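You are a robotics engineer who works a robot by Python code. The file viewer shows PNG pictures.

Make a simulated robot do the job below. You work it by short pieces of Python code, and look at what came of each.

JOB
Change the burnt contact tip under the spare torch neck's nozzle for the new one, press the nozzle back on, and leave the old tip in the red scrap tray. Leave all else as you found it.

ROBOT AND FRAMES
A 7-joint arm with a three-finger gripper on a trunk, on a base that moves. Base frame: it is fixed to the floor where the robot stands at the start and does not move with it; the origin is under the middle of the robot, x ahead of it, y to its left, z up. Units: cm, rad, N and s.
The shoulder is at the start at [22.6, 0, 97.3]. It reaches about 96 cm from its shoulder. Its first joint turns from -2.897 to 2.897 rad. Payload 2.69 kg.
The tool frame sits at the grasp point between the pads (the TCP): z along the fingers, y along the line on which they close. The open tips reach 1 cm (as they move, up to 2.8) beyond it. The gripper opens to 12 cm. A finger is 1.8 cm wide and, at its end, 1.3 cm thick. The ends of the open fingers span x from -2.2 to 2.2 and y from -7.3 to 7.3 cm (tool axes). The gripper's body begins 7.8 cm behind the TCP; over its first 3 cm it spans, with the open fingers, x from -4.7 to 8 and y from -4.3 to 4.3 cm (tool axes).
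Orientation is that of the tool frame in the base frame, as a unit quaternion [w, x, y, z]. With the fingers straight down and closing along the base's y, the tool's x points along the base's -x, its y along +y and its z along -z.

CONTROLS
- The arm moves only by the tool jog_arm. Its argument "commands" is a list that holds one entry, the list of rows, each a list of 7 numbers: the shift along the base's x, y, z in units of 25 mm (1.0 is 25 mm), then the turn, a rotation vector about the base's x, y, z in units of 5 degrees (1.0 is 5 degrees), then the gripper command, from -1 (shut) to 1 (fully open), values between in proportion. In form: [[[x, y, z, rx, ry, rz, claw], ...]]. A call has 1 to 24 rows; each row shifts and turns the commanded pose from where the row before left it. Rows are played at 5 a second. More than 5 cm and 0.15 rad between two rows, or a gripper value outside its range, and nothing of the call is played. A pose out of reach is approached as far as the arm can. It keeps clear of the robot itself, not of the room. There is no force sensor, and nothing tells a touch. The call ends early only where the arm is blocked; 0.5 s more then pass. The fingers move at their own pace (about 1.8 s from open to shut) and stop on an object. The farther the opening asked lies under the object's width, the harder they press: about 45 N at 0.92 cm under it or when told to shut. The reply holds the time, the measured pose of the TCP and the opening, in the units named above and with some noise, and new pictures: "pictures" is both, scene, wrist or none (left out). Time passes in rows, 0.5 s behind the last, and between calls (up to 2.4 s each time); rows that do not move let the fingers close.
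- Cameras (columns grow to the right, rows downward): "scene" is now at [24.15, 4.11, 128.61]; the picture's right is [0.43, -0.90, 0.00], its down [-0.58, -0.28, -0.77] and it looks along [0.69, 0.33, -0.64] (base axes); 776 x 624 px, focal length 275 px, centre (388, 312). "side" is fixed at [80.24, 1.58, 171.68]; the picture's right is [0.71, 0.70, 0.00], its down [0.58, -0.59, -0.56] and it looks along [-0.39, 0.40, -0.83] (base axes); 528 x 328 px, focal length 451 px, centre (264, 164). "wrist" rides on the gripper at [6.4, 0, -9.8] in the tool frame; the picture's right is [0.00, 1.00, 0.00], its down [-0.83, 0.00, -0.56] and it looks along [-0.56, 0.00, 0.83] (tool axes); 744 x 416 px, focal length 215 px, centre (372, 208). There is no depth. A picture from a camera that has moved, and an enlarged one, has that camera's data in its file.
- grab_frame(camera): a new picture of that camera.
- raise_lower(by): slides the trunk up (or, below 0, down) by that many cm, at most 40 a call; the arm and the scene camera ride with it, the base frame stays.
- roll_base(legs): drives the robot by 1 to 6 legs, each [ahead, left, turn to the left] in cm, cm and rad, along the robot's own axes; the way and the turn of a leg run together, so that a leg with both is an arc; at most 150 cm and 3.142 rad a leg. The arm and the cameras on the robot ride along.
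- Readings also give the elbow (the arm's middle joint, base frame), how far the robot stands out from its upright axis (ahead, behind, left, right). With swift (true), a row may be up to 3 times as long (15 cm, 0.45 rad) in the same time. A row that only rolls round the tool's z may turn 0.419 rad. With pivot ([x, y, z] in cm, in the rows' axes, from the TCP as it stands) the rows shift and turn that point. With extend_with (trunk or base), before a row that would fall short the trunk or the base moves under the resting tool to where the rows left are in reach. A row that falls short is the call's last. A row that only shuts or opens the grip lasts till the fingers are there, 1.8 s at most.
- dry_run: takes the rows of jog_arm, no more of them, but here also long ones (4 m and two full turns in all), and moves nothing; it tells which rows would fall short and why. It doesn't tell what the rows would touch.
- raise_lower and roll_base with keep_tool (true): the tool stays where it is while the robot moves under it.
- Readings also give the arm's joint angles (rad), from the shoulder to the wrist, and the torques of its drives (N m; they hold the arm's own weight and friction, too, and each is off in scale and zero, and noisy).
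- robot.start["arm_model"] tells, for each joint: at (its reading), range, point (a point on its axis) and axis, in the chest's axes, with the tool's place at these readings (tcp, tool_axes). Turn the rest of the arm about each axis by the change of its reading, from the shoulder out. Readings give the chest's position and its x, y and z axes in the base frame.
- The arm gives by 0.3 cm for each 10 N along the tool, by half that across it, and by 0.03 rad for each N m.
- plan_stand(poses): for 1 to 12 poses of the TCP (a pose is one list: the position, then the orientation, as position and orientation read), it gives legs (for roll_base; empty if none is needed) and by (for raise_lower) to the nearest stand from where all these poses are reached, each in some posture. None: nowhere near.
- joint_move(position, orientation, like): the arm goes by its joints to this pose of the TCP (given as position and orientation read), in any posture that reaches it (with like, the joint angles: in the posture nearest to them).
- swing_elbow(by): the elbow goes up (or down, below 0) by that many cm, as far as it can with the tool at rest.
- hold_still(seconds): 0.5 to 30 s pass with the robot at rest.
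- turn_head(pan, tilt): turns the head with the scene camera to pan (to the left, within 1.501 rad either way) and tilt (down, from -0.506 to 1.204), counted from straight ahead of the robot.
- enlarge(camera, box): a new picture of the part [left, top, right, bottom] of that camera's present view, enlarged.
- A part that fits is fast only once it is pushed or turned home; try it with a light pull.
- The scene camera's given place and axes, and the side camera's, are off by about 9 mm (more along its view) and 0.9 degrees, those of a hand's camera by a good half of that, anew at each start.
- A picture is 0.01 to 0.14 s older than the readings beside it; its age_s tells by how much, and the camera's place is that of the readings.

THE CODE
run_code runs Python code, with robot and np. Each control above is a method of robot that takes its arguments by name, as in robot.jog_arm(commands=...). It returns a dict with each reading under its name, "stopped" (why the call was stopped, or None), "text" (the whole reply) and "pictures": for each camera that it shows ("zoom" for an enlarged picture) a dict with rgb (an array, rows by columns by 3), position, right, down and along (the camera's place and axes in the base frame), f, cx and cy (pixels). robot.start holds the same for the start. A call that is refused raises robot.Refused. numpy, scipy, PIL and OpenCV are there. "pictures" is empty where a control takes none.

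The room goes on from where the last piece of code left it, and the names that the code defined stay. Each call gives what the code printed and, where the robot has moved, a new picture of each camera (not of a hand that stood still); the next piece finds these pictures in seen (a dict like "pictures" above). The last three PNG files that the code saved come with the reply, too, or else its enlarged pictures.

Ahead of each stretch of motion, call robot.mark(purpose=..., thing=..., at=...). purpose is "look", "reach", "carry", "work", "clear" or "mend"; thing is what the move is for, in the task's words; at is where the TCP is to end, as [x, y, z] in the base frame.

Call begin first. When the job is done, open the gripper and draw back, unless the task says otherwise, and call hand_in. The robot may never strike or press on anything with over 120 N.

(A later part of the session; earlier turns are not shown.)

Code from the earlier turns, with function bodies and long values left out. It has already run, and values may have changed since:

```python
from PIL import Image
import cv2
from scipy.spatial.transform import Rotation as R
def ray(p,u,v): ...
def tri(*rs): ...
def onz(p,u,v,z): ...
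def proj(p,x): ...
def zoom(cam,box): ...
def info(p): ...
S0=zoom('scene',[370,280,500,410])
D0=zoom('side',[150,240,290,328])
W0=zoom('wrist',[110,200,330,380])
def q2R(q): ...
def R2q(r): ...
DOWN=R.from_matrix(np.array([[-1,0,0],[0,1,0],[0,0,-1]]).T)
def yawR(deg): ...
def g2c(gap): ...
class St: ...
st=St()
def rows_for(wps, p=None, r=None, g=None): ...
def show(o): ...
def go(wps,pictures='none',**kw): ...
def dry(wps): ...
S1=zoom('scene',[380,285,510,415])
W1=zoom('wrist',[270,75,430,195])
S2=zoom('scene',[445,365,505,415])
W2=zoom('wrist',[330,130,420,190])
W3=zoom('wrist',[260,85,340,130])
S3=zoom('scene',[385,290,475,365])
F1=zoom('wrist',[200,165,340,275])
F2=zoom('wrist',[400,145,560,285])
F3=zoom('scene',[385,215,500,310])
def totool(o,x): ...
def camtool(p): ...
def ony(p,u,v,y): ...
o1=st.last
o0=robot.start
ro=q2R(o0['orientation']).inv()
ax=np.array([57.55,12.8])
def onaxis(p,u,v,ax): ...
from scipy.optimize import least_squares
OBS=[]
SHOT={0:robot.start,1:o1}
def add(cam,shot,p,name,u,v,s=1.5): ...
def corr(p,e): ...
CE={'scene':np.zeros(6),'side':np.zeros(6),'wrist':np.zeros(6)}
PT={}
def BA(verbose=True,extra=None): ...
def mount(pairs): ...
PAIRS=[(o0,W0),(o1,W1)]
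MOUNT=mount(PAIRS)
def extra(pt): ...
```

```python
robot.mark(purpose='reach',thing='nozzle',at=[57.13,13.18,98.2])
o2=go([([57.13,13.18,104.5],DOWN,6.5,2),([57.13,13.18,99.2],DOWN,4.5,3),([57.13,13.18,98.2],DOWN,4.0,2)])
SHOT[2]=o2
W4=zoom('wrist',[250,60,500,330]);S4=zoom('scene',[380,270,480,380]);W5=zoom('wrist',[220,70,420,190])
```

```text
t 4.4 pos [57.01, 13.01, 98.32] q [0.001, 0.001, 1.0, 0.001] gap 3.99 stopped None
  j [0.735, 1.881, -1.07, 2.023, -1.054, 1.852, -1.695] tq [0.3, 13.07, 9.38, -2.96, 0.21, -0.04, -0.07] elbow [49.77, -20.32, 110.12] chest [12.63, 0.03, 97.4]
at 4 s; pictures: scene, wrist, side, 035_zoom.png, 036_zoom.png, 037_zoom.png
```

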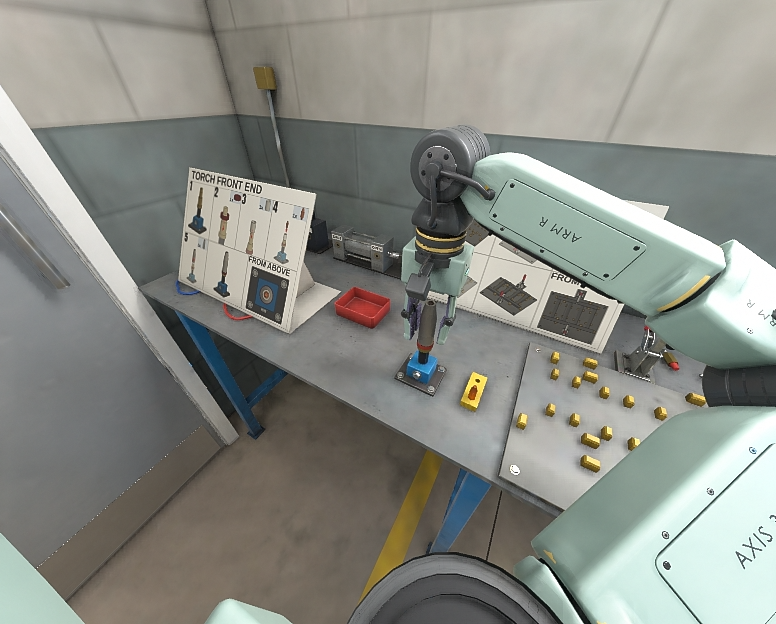

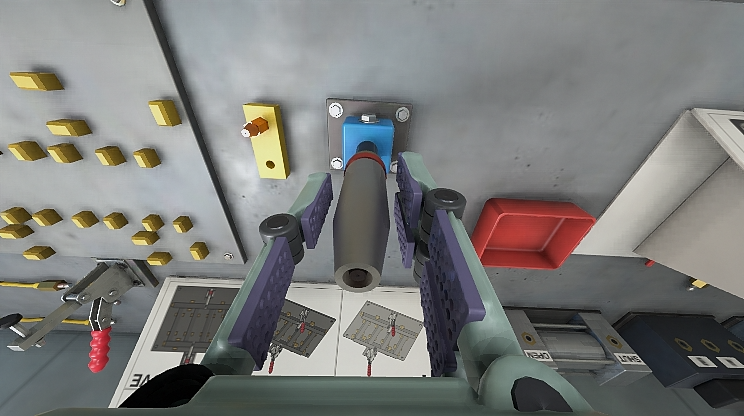

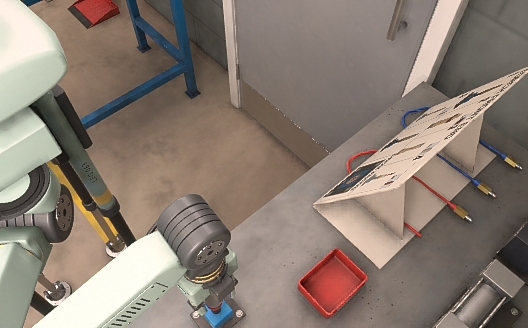

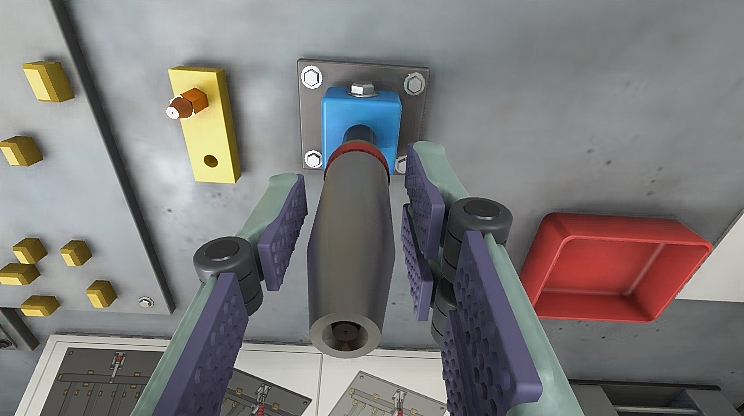

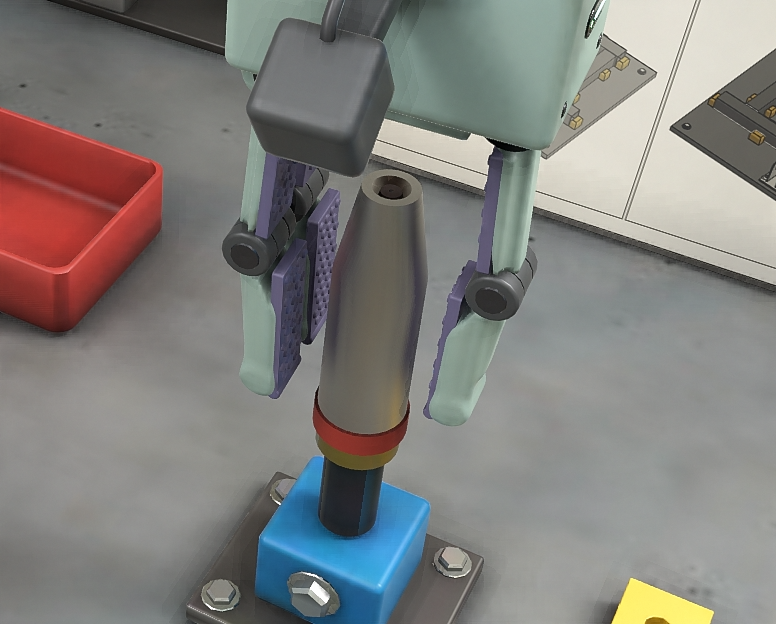

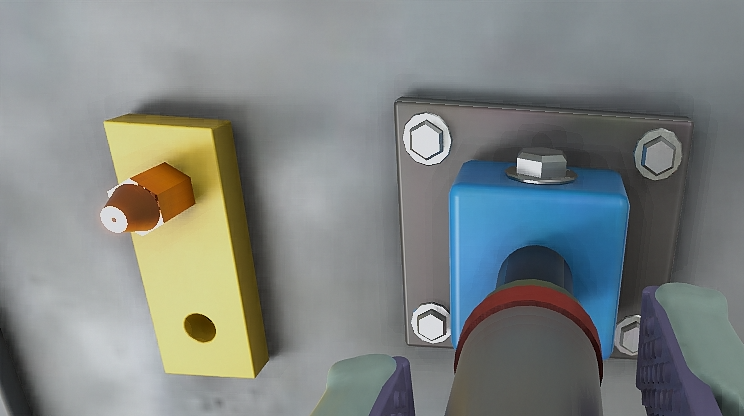

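```python
for n,uv in dict(b1=(426,141),b2=(659,156),b3=(431,327),hole=(200,327.5),new=(114,220),y1=(213,127),y2=(104,122),y3=(254,378),y4=(165,373)).items(): add('wrist',2,W5,n,*uv)
add('wrist',2,W4,'top',346,335,1);add('wrist',2,W4,'oldtop',346,331,1)
for n,uv in {('H',.9,-1,'tip'):(303,175),('H',-.9,-1,'tip'):(308,211),('H',-.9,-1,'root'):(278,290),('H',2.2,1,'tip'):(408,144),('H',.4,1,'tip'):(405,186),('H',-.4,1,'tip'):(403,205),('H',-2.2,1,'tip'):(401,236),('H',-2.2,1,'root'):(418,320)}.items(): add('wrist',2,W4,n,*uv,2.5)
for n,uv in {('H',2.2,1,'tip'):(276,399),('H',.4,1,'tip'):(300,362),('H',-.4,1,'tip'):(311,344),('H',.9,-1,'tip'):(424,416),('H',.4,1,'root'):(307,242),('H',-2.2,1,'root'):(339,190),('H',2.2,1,'root'):(283,272)}.items(): add('scene',2,S4,n,*uv,4)
PAIRS.append((o2,W4));print(mount(PAIRS[-1:]));MOUNT=mount(PAIRS)
h=BA(extra=extra)
print(totool(o2,PT['top']))
```

```text
{'position': array([ 6.291,  0.397, -9.652]), 'right': array([0.002, 1.   , 0.001]), 'down': array([-0.831,  0.003, -0.556]), 'along': array([-0.556,  0.   ,  0.831])}
scene [-0.379  0.059 -0.138  0.007 -0.001 -0.009] [0.18  0.263 0.266 0.004 0.004 0.003]
side [ 0.087 -0.491 -0.091  0.007  0.002 -0.005] [0.318 0.348 0.596 0.004 0.005 0.008]
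wrist [ 0.292 -0.091  0.133  0.006  0.001 -0.002] [0.041 0.163 0.249 0.003 0.003 0.003]
b1 [54.23  10.227 86.039] [0.084 0.054 0.338]
b2 [54.61  16.503 86.038] [0.083 0.056 0.338]
b3 [59.498  9.899 86.038] [0.095 0.059 0.339]
b4 [59.844 16.153 86.038] [0.097 0.069 0.339]
hole [59.466  2.908 86.327] [0.105 0.074 0.339]
new [55.443  3.16  89.524] [0.088 0.065 0.327]
oldtop [ 57.1    13.14  102.593] [0.071 0.03  0.296]
top [ 57.093  13.142 102.701] [0.07  0.03  0.296]
y1 [53.921  4.655 86.331] [0.09  0.064 0.337]
y2 [53.76   1.861 86.326] [0.093 0.074 0.337]
y3 [61.131  4.202 86.325] [0.11  0.072 0.339]
y4 [60.971  1.424 86.328] [0.111 0.081 0.339]
{('root', 4): np.float64(-2.1515200542296187), ('root', 8): np.float64(-2.6908479029491725), ('tip', 4): np.float64(2.606676388272486), ('tip', 8): np.float64(2.071024151662571)} 0.12820213091902954
[-0.091  0.14  -4.381]
at 4 s; pictures: none, as the robot has not moved
```

```python
def camrel(p,P_=None,R_=None):
    P_=st.p if P_ is None else P_;R_=st.r if R_ is None else R_
    ro=R_.inv();print('cam in commanded tool',ro.apply(p['position']-P_),ro.apply(p['right']),ro.apply(p['along']))
camrel(W1,np.array([57.2,12.6,107.5]));camrel(W4)
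o3=go([(None,None,0,1)],pictures='wrist');camrel(o3['pictures']['wrist'])
W6=zoom('wrist',[290,130,440,310])
```

```text
cam in commanded tool [ 6.4   0.06 -9.78] [ 0.011  1.    -0.002] [-0.557  0.007  0.83 ]
cam in commanded tool [ 6.43  0.22 -9.76] [ 0.     1.    -0.001] [-0.557  0.001  0.83 ]
t 5.3 pos [57.01, 13.01, 98.3] q [0.0, 0.001, 1.0, 0.0] gap 2.57 stopped None
  j [0.735, 1.88, -1.068, 2.023, -1.056, 1.854, -1.698] tq [0.46, 13.91, 9.32, -2.92, 0.3, 0.14, -0.07] elbow [49.72, -20.53, 109.97] chest [12.63, 0.03, 97.4]
cam in commanded tool [ 6.4   0.01 -9.81] [ 0.004  1.    -0.002] [-0.557  0.003  0.831]
at 5 s; pictures: scene, wrist, side, 040_zoom.png
```

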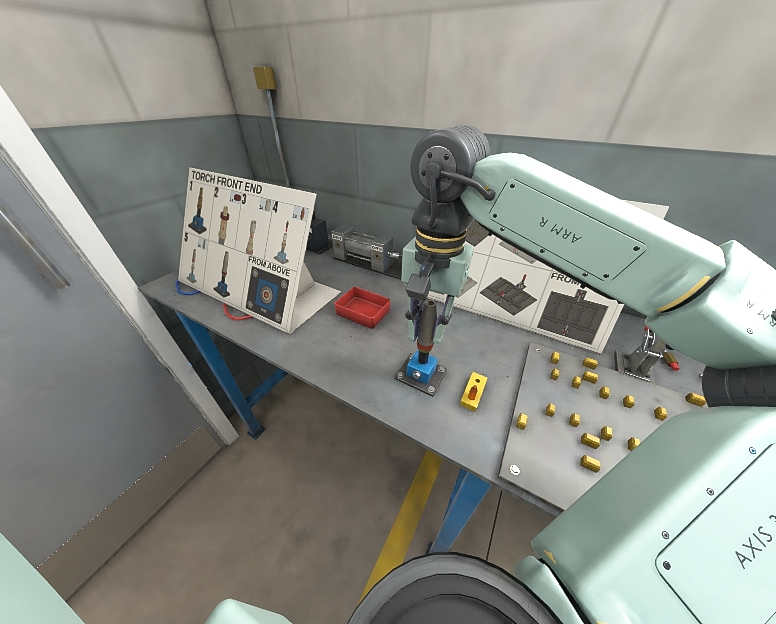

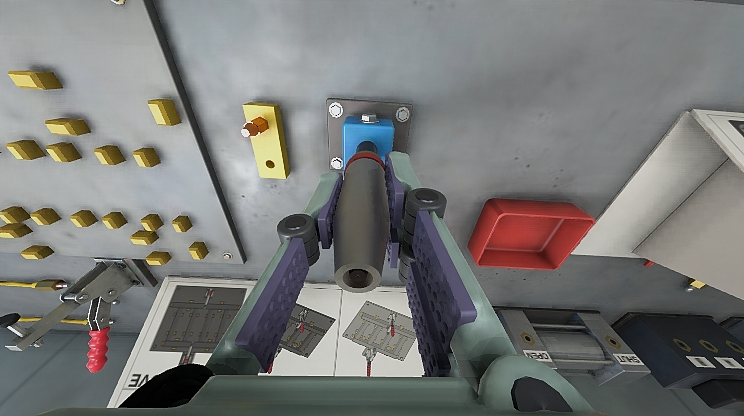

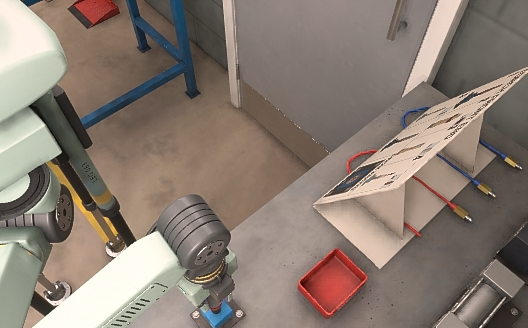

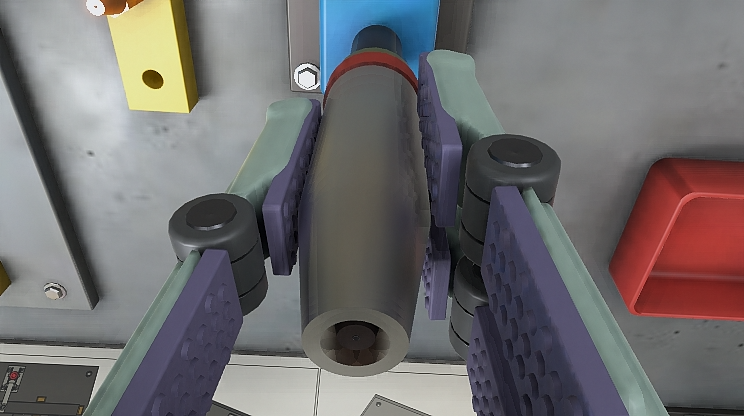

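```python
robot.mark(purpose='work',thing='nozzle',at=[57.13,13.18,108.0])
o4=go([([57.13,13.18,99.4],DOWN,0,4),([57.13,13.18,102],DOWN,0,4),([57.13,13.18,108],DOWN,0,6)])
SHOT[4]=o4
W7=zoom('wrist',[290,130,440,310]);camrel(W7);S7=zoom('scene',[380,240,480,380])
```

```text
t 8.5 pos [57.16, 13.04, 108.02] q [0.0, 0.001, 1.0, 0.0] gap 2.57 stopped None
  j [0.691, 2.018, -0.949, 1.801, -0.937, 1.995, -1.745] tq [0.03, 13.53, 8.36, -3.71, 0.29, 0.01, -0.07] elbow [48.7, -17.97, 114.68] chest [12.63, 0.03, 97.4]
cam in commanded tool [ 6.52 -0.02 -9.91] [ 0.005  1.    -0.001] [-0.555  0.003  0.832]
at 9 s; pictures: scene, wrist, side, 043_zoom.png, 044_zoom.png
```

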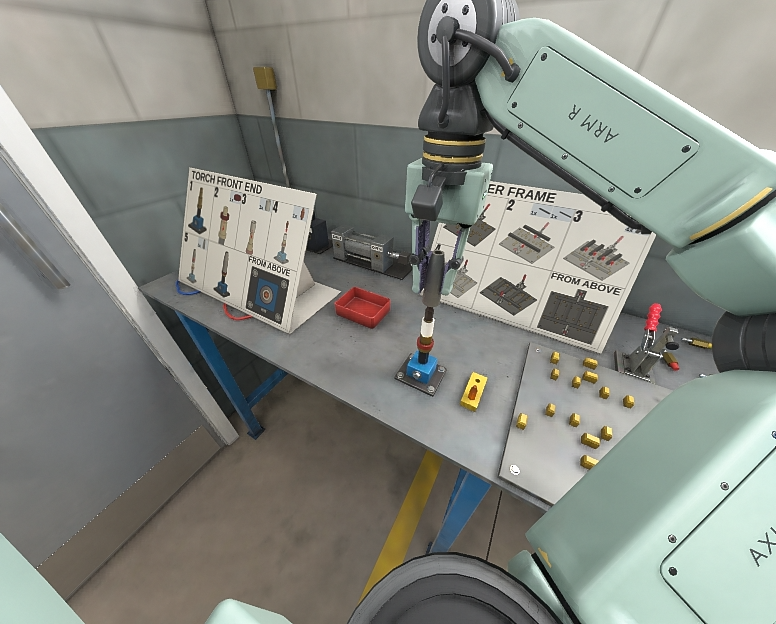

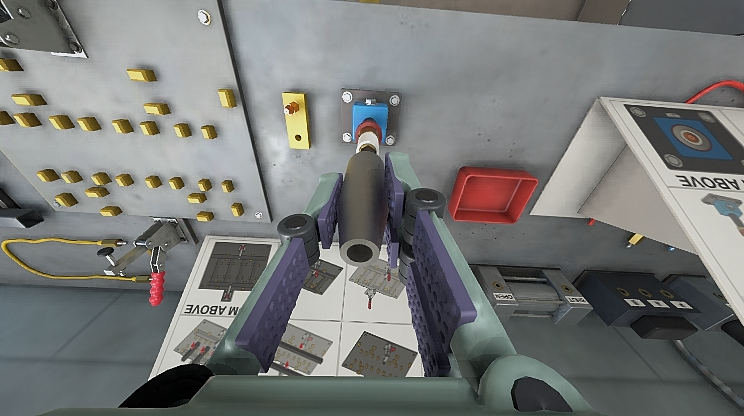

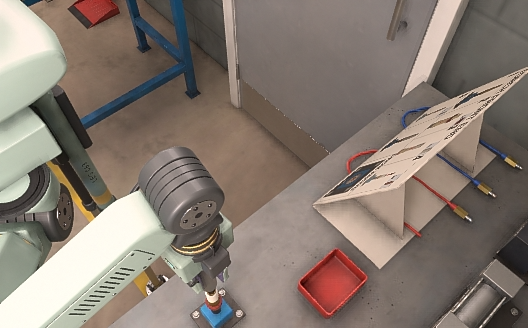

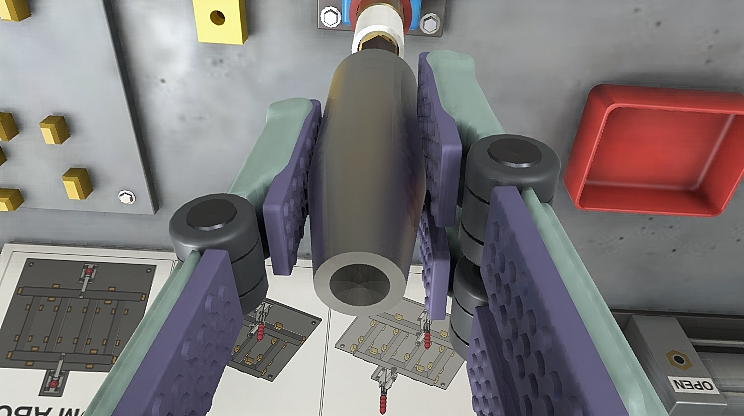

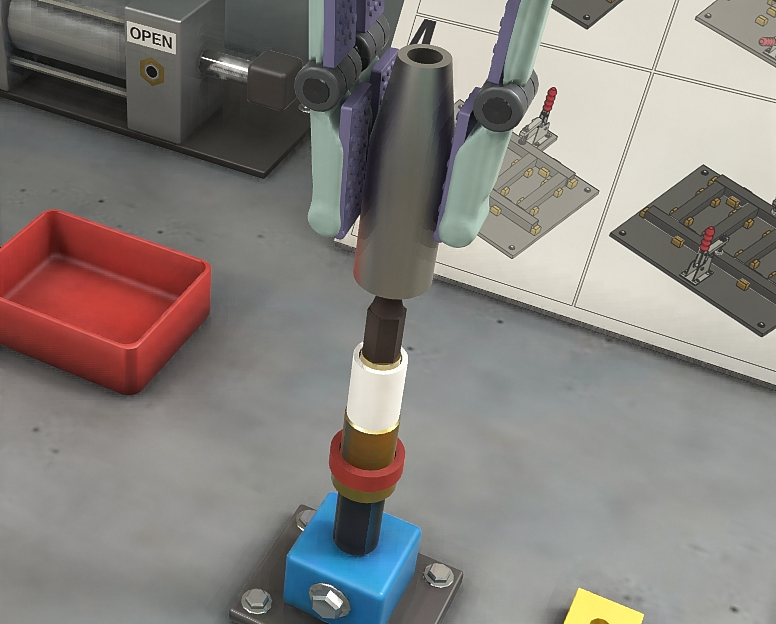

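```python
S8=zoom('scene',[400,240,460,320]);S9=zoom('scene',[400,295,455,360]);W8=zoom('wrist',[330,100,410,170])
cs=lambda p:corr(p,CE['scene']);cw=lambda p:corr(p,CE['wrist']);cd=lambda p:corr(p,CE['side'])
def wcam(p,P_=None,R_=None):
    # wrist picture with the camera placed from the commanded pose and the mean mount
    P_=st.p if P_ is None else P_;R_=st.r if R_ is None else R_
    q=dict(p);q['position']=P_+R_.apply(MOUNT['position'])
    for k in('right','down','along'): q[k]=R_.apply(MOUNT[k])
    return cw(q)
print(tri(ray(cs(S7),426,56),ray(wcam(W7),359.5,284)))
ax=PT['top'][:2]
for uv in [(354,280),(433,285),(394,297)]: print(onaxis(cs(S7),*uv,ax))
```

```text
(array([ 57.359,  13.119, 111.148]), [0.1, 0.1])
[ 56.729  14.342 102.603]
[ 57.403  11.722 102.825]
[ 57.141  12.955 102.045]
at 9 s; pictures: 046_zoom.png, 047_zoom.png, 048_zoom.png
```

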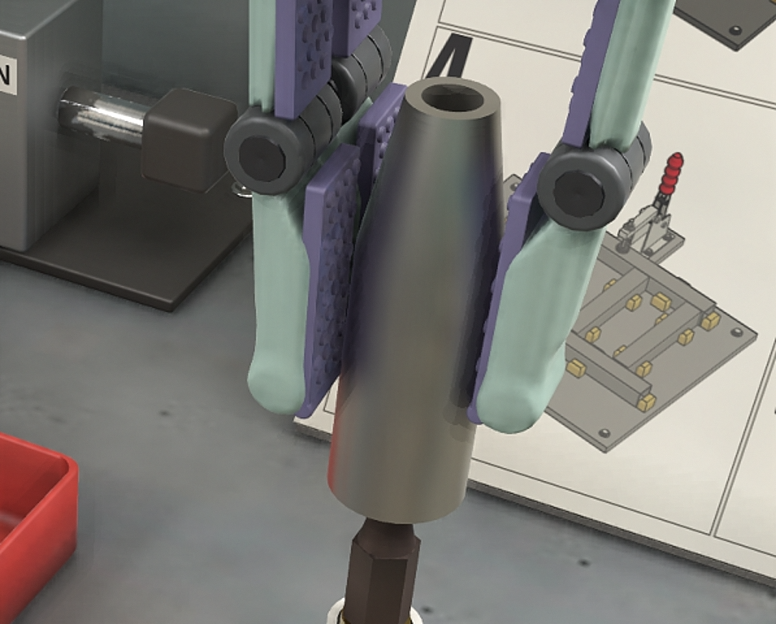

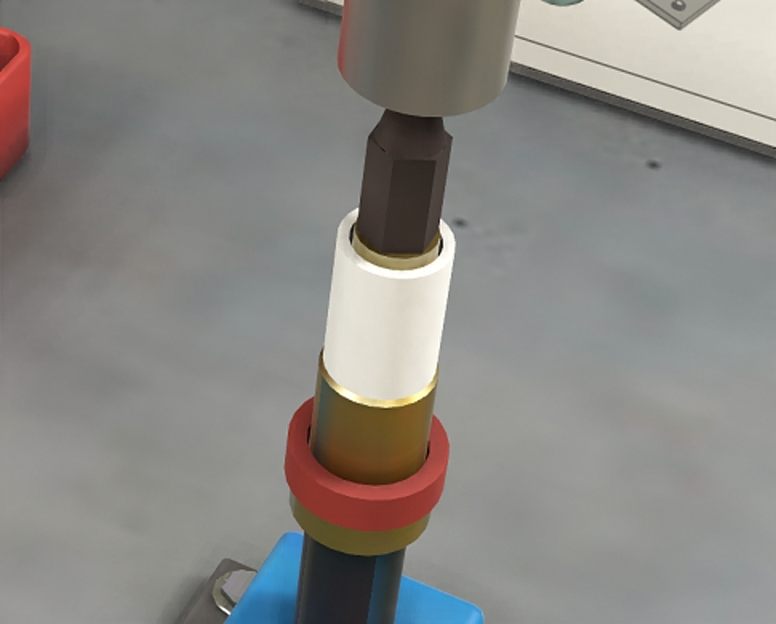

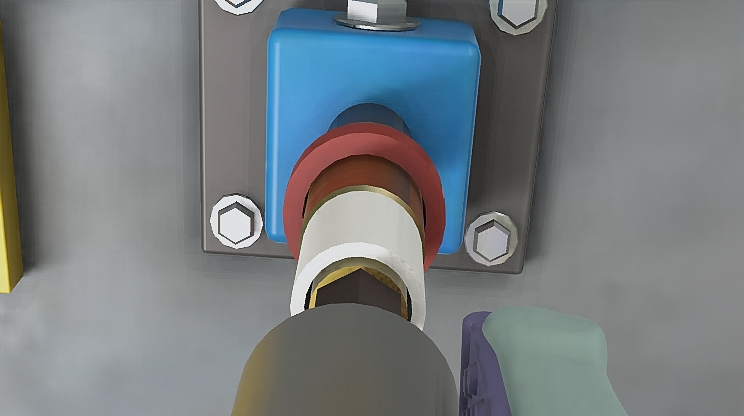

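```python
def circ_res(c,rad,obs,n=np.array([0,0,1.])):
    r=[]
    for p,pts in obs:
        for uv in pts:
            o,d=ray(p,*uv);t=((c-o)@n)/(d@n);r.append(np.linalg.norm(o+t*d-c)-rad)
    return np.array(r)
def fitc(obs,x0,fixxy=None,fixr=None):
    def f(x):
        r=list(circ_res(x[:3],x[3],obs))
        if fixxy is not None: r+=list((x[:2]-fixxy)*10)
        if fixr is not None: r.append((x[3]-fixr)*10)
        return r
    s=least_squares(f,x0);return s.x,np.round(np.std(s.fun),3)
nb=[(cs(S9),[(338,60),(350,88),(385,109),(430,116),(475,107),(507,82)]),(wcam(W8),[(265,340),(290,318),(320,306),(355,303),(395,313),(425,334)])]
print('nozzle bottom',fitc(nb,[57.1,13.1,102.8,1.35]))
nt=[(cs(S8),[(405,96),(453,77),(501,102),(453,120)]),(wcam(W7),[(313,283),(360,252),(406,286),(359,316)])]
print('nozzle top',fitc(nt,[57.1,13.1,111,.85]))
sl=[(cs(S9),[(337,235),(348,262),(392,277),(435,268),(456,238),(350,212)]),(wcam(W8),[(292,300),(310,262),(357,242),(405,262),(425,305)])]
print('sleeve top',fitc(sl,[57.1,13.1,99,.85]))
rg=[(cs(S9),[(289,430),(305,475),(365,502),(420,489),(448,445)]),(wcam(W8),[(284,210),(305,160),(365,134),(420,160),(445,215)])]
print('ring top',fitc(rg,[57.1,13.1,94,1.45]))
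# table height from yellow block's lower corners
print(tri(ray(cs(S2),197,499),ray(cw(W5),232,121)),tri(ray(cs(S2),197,499),ray(cw(W3),455,73)))
for uv,xy in [((197,499),PT['y1']),((391,589),PT['y2'])]: print(onaxis(cs(S2),*uv,xy[:2]))
```

```text
nozzle bottom (array([ 57.097,  13.16 , 103.023,   1.385]), np.float64(0.054))
nozzle top (array([ 57.256,  13.125, 111.242,   0.812]), np.float64(0.063))
sleeve top (array([57.142, 13.24 , 99.19 ,  1.002]), np.float64(0.065))
ring top (array([57.174, 13.266, 94.241,  1.466]), np.float64(0.06))
(array([53.942,  4.699, 84.942]), [0.07, 0.07]) (array([53.944,  4.668, 84.998]), [0.02, 0.02])
[53.921  4.647 85.05 ]
[53.76   1.862 85.026]
at 9 s; pictures: none, as the robot has not moved
```

```python
robot.mark(purpose='carry',thing='nozzle',at=[57.1,23.0,90.0])
w=[([57.13,13.4,109.3],DOWN,0,2),([57.1,16.5,109.3],DOWN,0,2),([57.1,20.5,106],DOWN,0,2),([57.1,23,99],DOWN,0,3),([57.1,23,92],DOWN,0,4),([57.1,23,90.6],DOWN,0,2),([57.1,23,90.0],DOWN,0,3)]
o5=go(w);SHOT[5]=o5
W9=zoom('wrist',[290,130,440,310]);camrel(W9);S10=zoom('scene',[335,290,425,380]);D10=zoom('side',[200,230,320,320])
```

```text
t 12.3 pos [57.11, 22.89, 90.14] q [0.001, 0.001, 1.0, 0.0] gap 2.57 stopped None
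  j [0.49, 1.899, -1.321, 2.011, -1.171, 1.644, -1.566] tq [0.23, 12.73, 8.32, -1.91, 0.26, -0.18, -0.03] elbow [53.98, -12.68, 109.72] chest [12.57, -0.04, 97.21]
cam in commanded tool [ 6.41  0.15 -9.96] [ 0.004  1.    -0.001] [-0.558  0.004  0.83 ]
at 12 s; pictures: scene, wrist, side, 050_zoom.png, 051_zoom.png, 052_zoom.png
```

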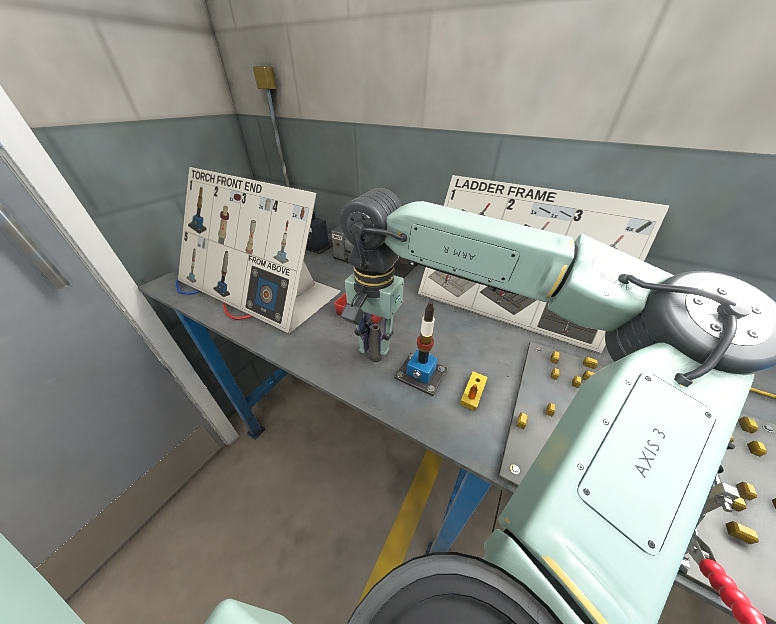

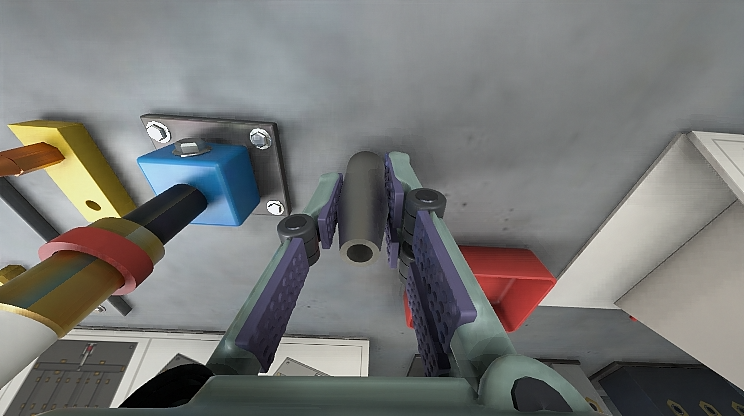

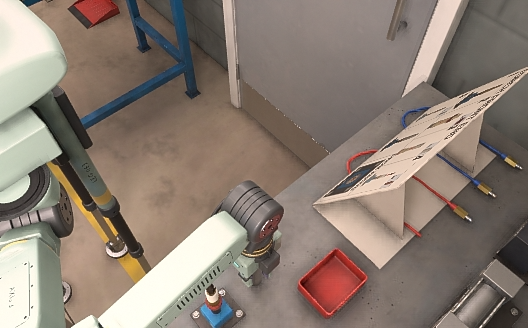

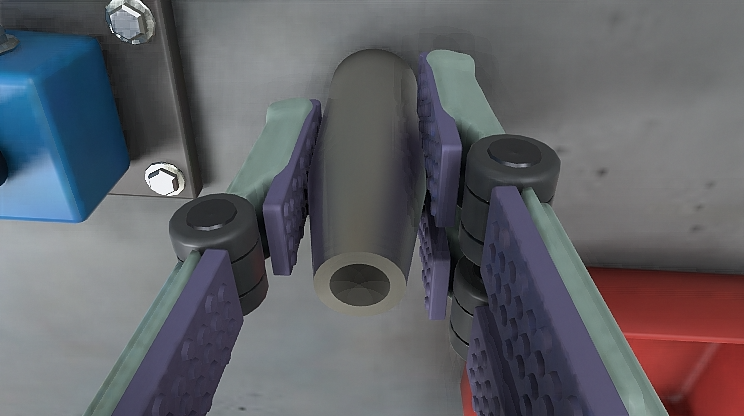

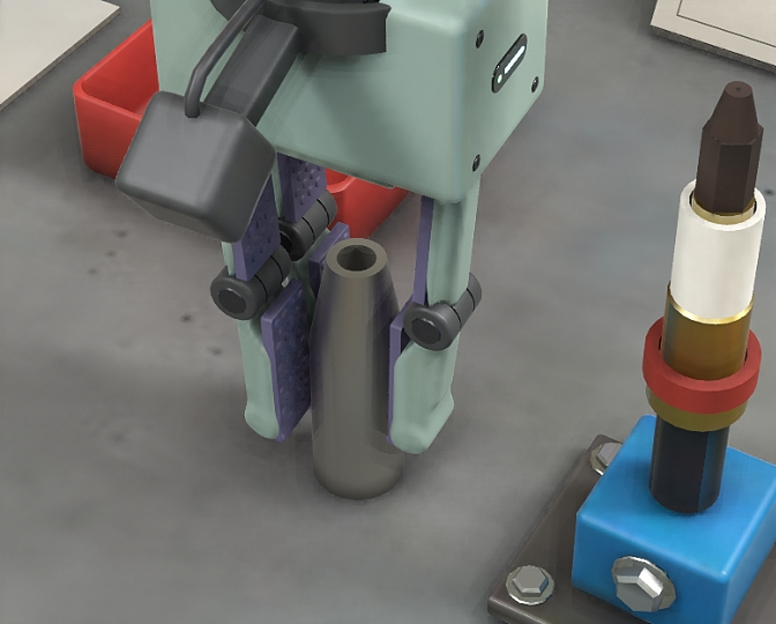

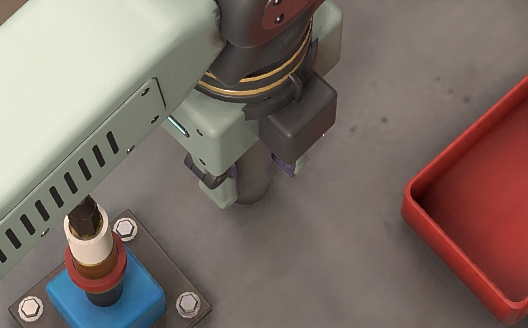

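```python
S11=zoom('scene',[410,295,450,335]);D11=zoom('side',[190,270,240,310]);W10=zoom('wrist',[0,100,300,260])
```

```text
at 12 s; pictures: 054_zoom.png, 055_zoom.png, 056_zoom.png
```

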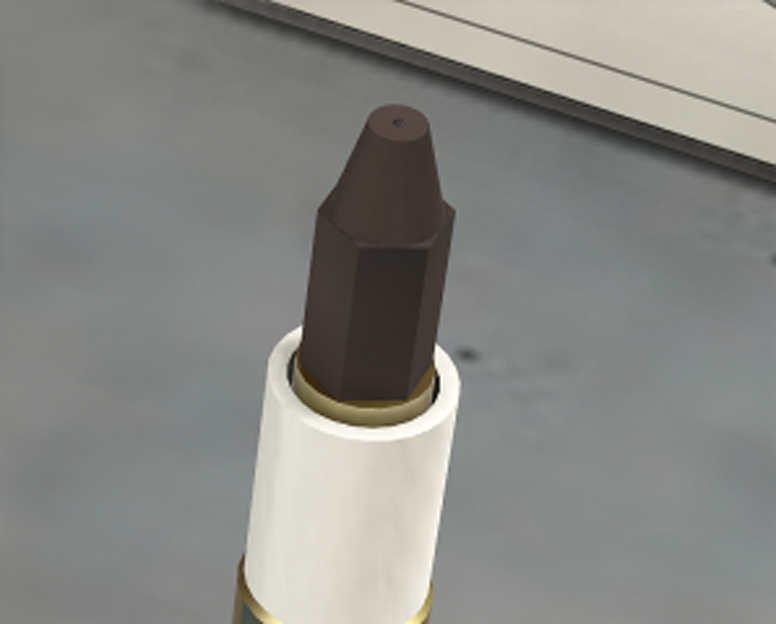

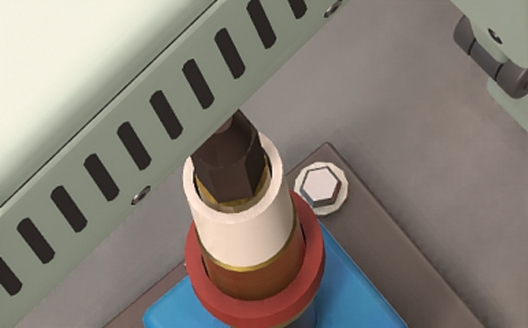

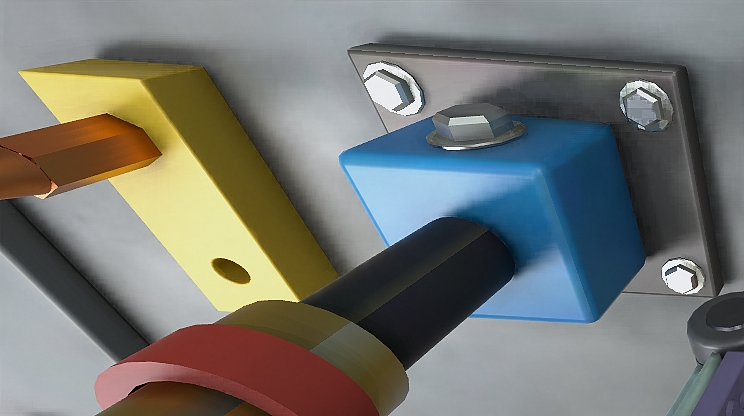

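```python
def hexfit(obs,x0):
    # obs: (pic, k, level(0 bottom,1 top, 2 apex), u, v); x = cx,cy,zb,zt,za,Rc,phi
    def f(x):
        r=[]
        for p,k,l,u,v in obs:
            a=np.radians(x[6]+60*k)
            X=np.array([x[0],x[1],x[4]]) if l==2 else np.array([x[0]+x[5]*np.cos(a),x[1]+x[5]*np.sin(a),x[2+l]])
            o,d=ray(p,u,v);r+=list(np.cross(X-o,d))
        return r
    s=least_squares(f,x0);return s.x,np.std(s.fun).round(3)
p=cs(S11)
old=[(p,-1,1,318,209),(p,0,1,357,247),(p,1,1,428,248),(p,2,1,455,211),(p,-1,0,300,362),(p,0,0,340,400),(p,1,0,408,401),(p,0,2,398,123),(wcam(W8,np.array([57.13,13.18,108])),0,0,360,266),(cw(W2),0,2,360,277.5)]
print(hexfit(old,[57.1,13.15,99.3,101.4,102.6,.7,180]))
p=cs(S2);p2=cw(W3)
new=[(p,-1,0,296,402),(p,0,0,331,439),(p,1,0,380,440),(p,0,1,357,348),(p,1,1,409,353),(p,2,1,424,318),(p,-2,1,338,282),(p,0,2,391,269),(p2,0,2,267.5,244),(p2,0,0,334,149),(p2,-1,0,381,180),(p2,-2,0,386,233),(p2,0,1,289,171),(p2,-2,1,345,260),(p2,-3,1,301,286),(p2,1,1,245,196)]
print(hexfit(new,[55.4,3.15,86.3,88.3,89.5,.7,180]))
```

```text
(array([ 57.118,  13.137,  99.436, 101.483, 102.588,   0.705, 173.783]), np.float64(0.031))
(array([ 55.461,   3.171,  86.349,  88.408,  89.51 ,   0.69 , 176.179]), np.float64(0.015))
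at 12 s; pictures: none, as the robot has not moved
```

```python
st.yaw=0.0
def path(wps):
    # wps: (pos, yaw, gap, n)
    rows=[];p,y,g=st.p.copy(),st.yaw,st.g
    for P_,Y_,G_,n in wps:
        P_=p if P_ is None else np.array(P_,float);Y_=y if Y_ is None else Y_;G_=g if G_ is None else G_
        for i in range(n): rows.append([*map(float,(P_-p)/n/2.5),0.,0.,float((Y_-y)/n/5),g2c(g+(G_-g)*(i+1)/n)])
        p,y,g=P_,Y_,G_
    return rows,p,y,g
def mv(wps,pictures='none',**kw):
    rows,p,y,g=path(wps)
    o=robot.jog_arm(commands=[rows],pictures=pictures,**kw)
    st.p,st.yaw,st.g,st.r,st.last=p,y,g,yawR(y),o
    show(o);print('  yaw meas',yawof(o),'cmd',y,p);return o
def yawof(o): return np.round(np.degrees((q2R(o['orientation'])*yawR(st.yaw).inv()).as_rotvec())+[0,0,st.yaw],2)
def dryp(wps,**kw): print(robot.dry_run(commands=[path(wps)[0]],**kw)['text'])
AX=np.array([57.12,13.15])
w=[(None,None,4.2,1),([57.1,23,97.5],0,4.2,3),([57.1,22.3,103],-45,3.8,3),([57.1,19,106.5],-120,3.4,4),([*AX,106.5],-215,3.0,5),([*AX,105.5],-246.2,3.0,2),([*AX,102.55],-246.2,3.0,4)]
dryp(w)
dryp([([*AX,102.55],-246.2,3.0,8),(None,53.8,None,12)])
```

```text
every row is in reach
every row is in reach
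at 12 s; pictures: scene, wrist, side
```

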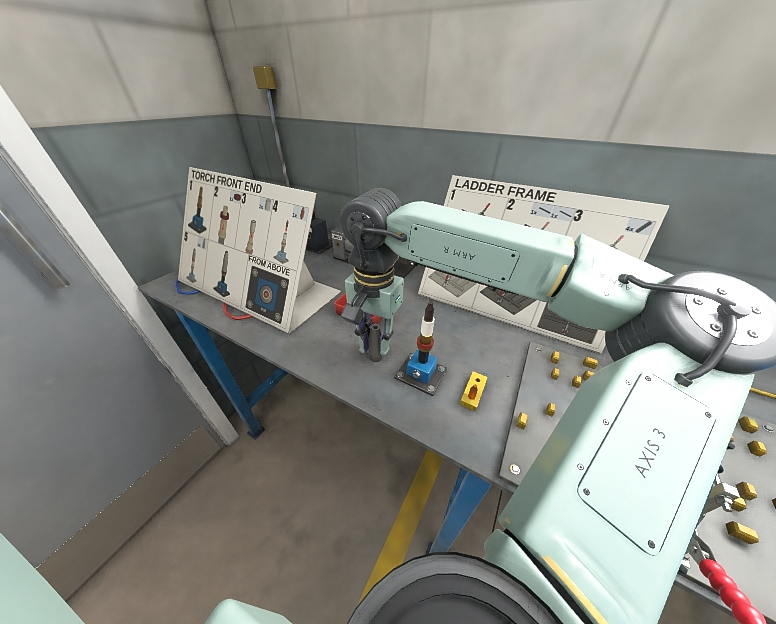

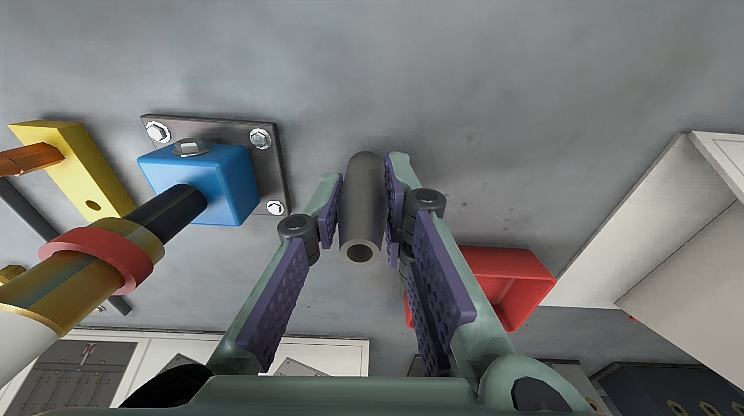

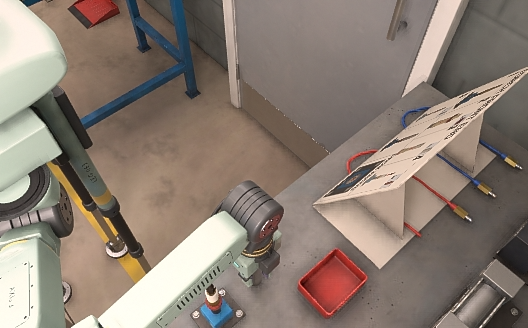

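```python
robot.mark(purpose='clear',thing='nozzle',at=[57.1,23,97.5])
o=mv(w[:1])
robot.mark(purpose='reach',thing='burnt contact tip',at=[*map(float,AX),102.55])
o6=mv(w[1:],swift=True);SHOT[6]=o6
W12=zoom('wrist',[300,120,440,260]);camrel(W12);S12=zoom('scene',[395,270,465,350]);S13=zoom('scene',[345,310,405,370])
```

```text
t 13.1 pos [57.13, 22.93, 89.82] q [0.001, 0.001, 1.0, 0.0] gap 4.21 stopped None
  j [0.49, 1.897, -1.325, 2.014, -1.175, 1.642, -1.564] tq [0.06, 13.63, 9.81, -3.08, 0.33, 0.04, -0.09] elbow [54.23, -12.62, 109.35] chest [12.59, -0.03, 97.2]
  yaw meas [ 0.   -0.11 -0.11] cmd 0.0 [57.1 23.  90. ]
t 17.7 pos [57.03, 12.96, 102.48] q [0.0, 0.838, -0.545, -0.002] gap 2.97 stopped None
  j [0.813, 2.082, -1.086, 1.936, -0.906, 1.777, 2.477] tq [0.08, 12.14, 8.68, -4.46, 0.31, 0.03, -0.06] elbow [46.2, -20.26, 116.63] chest [12.56, 0.03, 97.41]
  yaw meas [   0.13    0.19 -246.08] cmd -246.2 [ 57.12  13.15 102.55]
cam in commanded tool [ 6.359  0.029 -9.71 ] [ 0.007  1.    -0.002] [-0.558  0.006  0.83 ]
at 18 s; pictures: scene, wrist, side, 062_zoom.png, 063_zoom.png, 064_zoom.png
```

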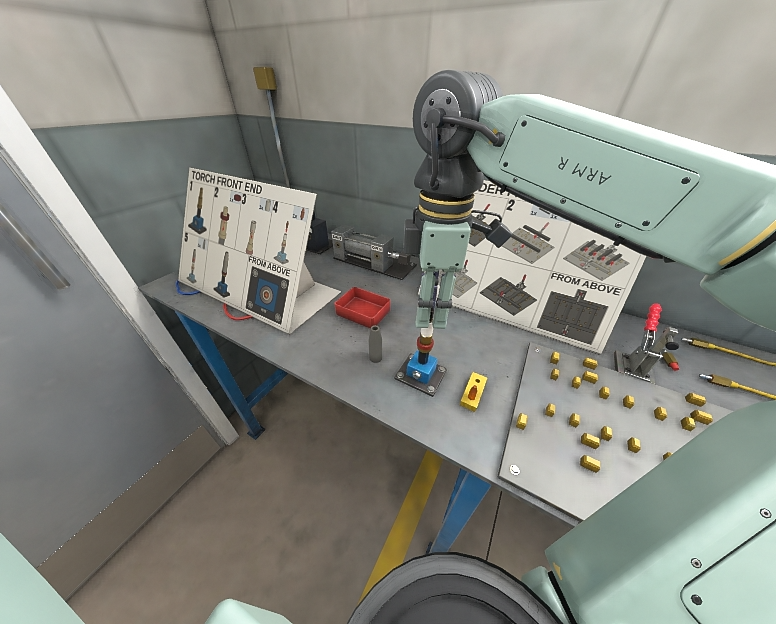

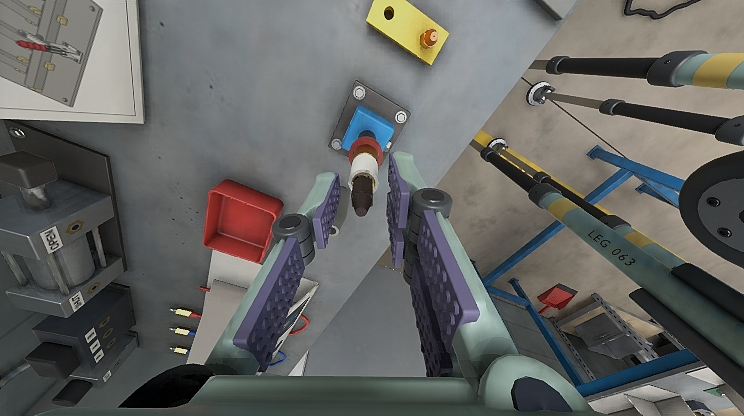

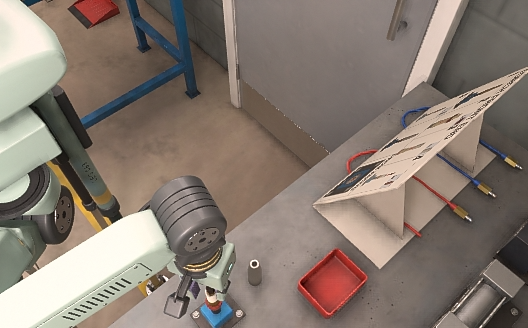

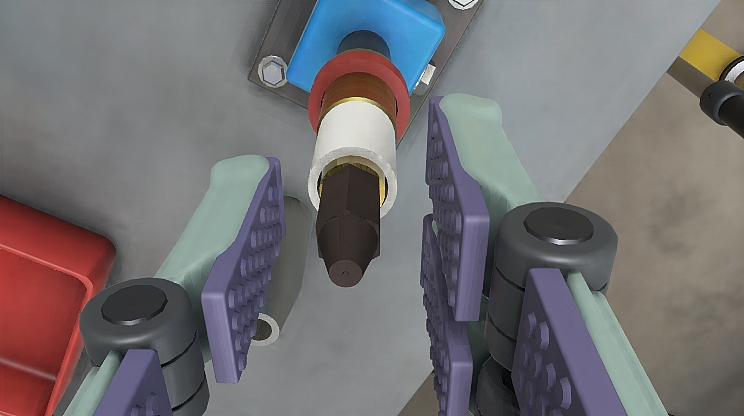

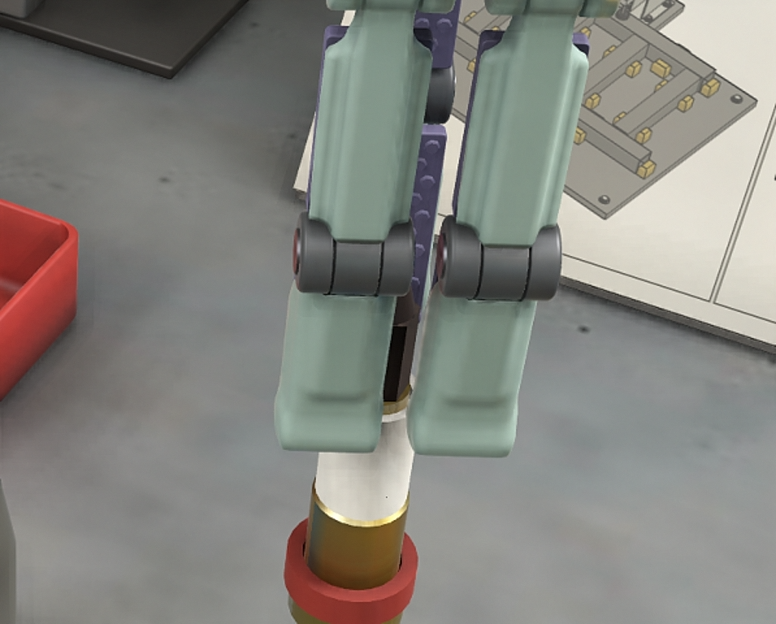

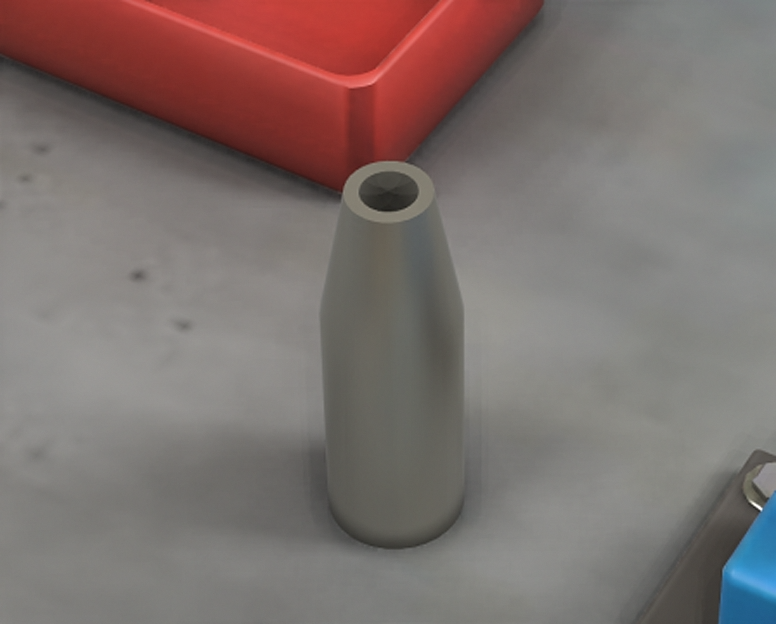

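```python
W13=zoom('wrist',[320,0,460,130]);W14=zoom('wrist',[335,160,395,225])
Image.fromarray(W13['rgb']).save('a.png');Image.fromarray(cv2.convertScaleAbs(W14['rgb'],alpha=2.0)).save('b.png')
```

```text
at 18 s; pictures: a.png, b.png
```

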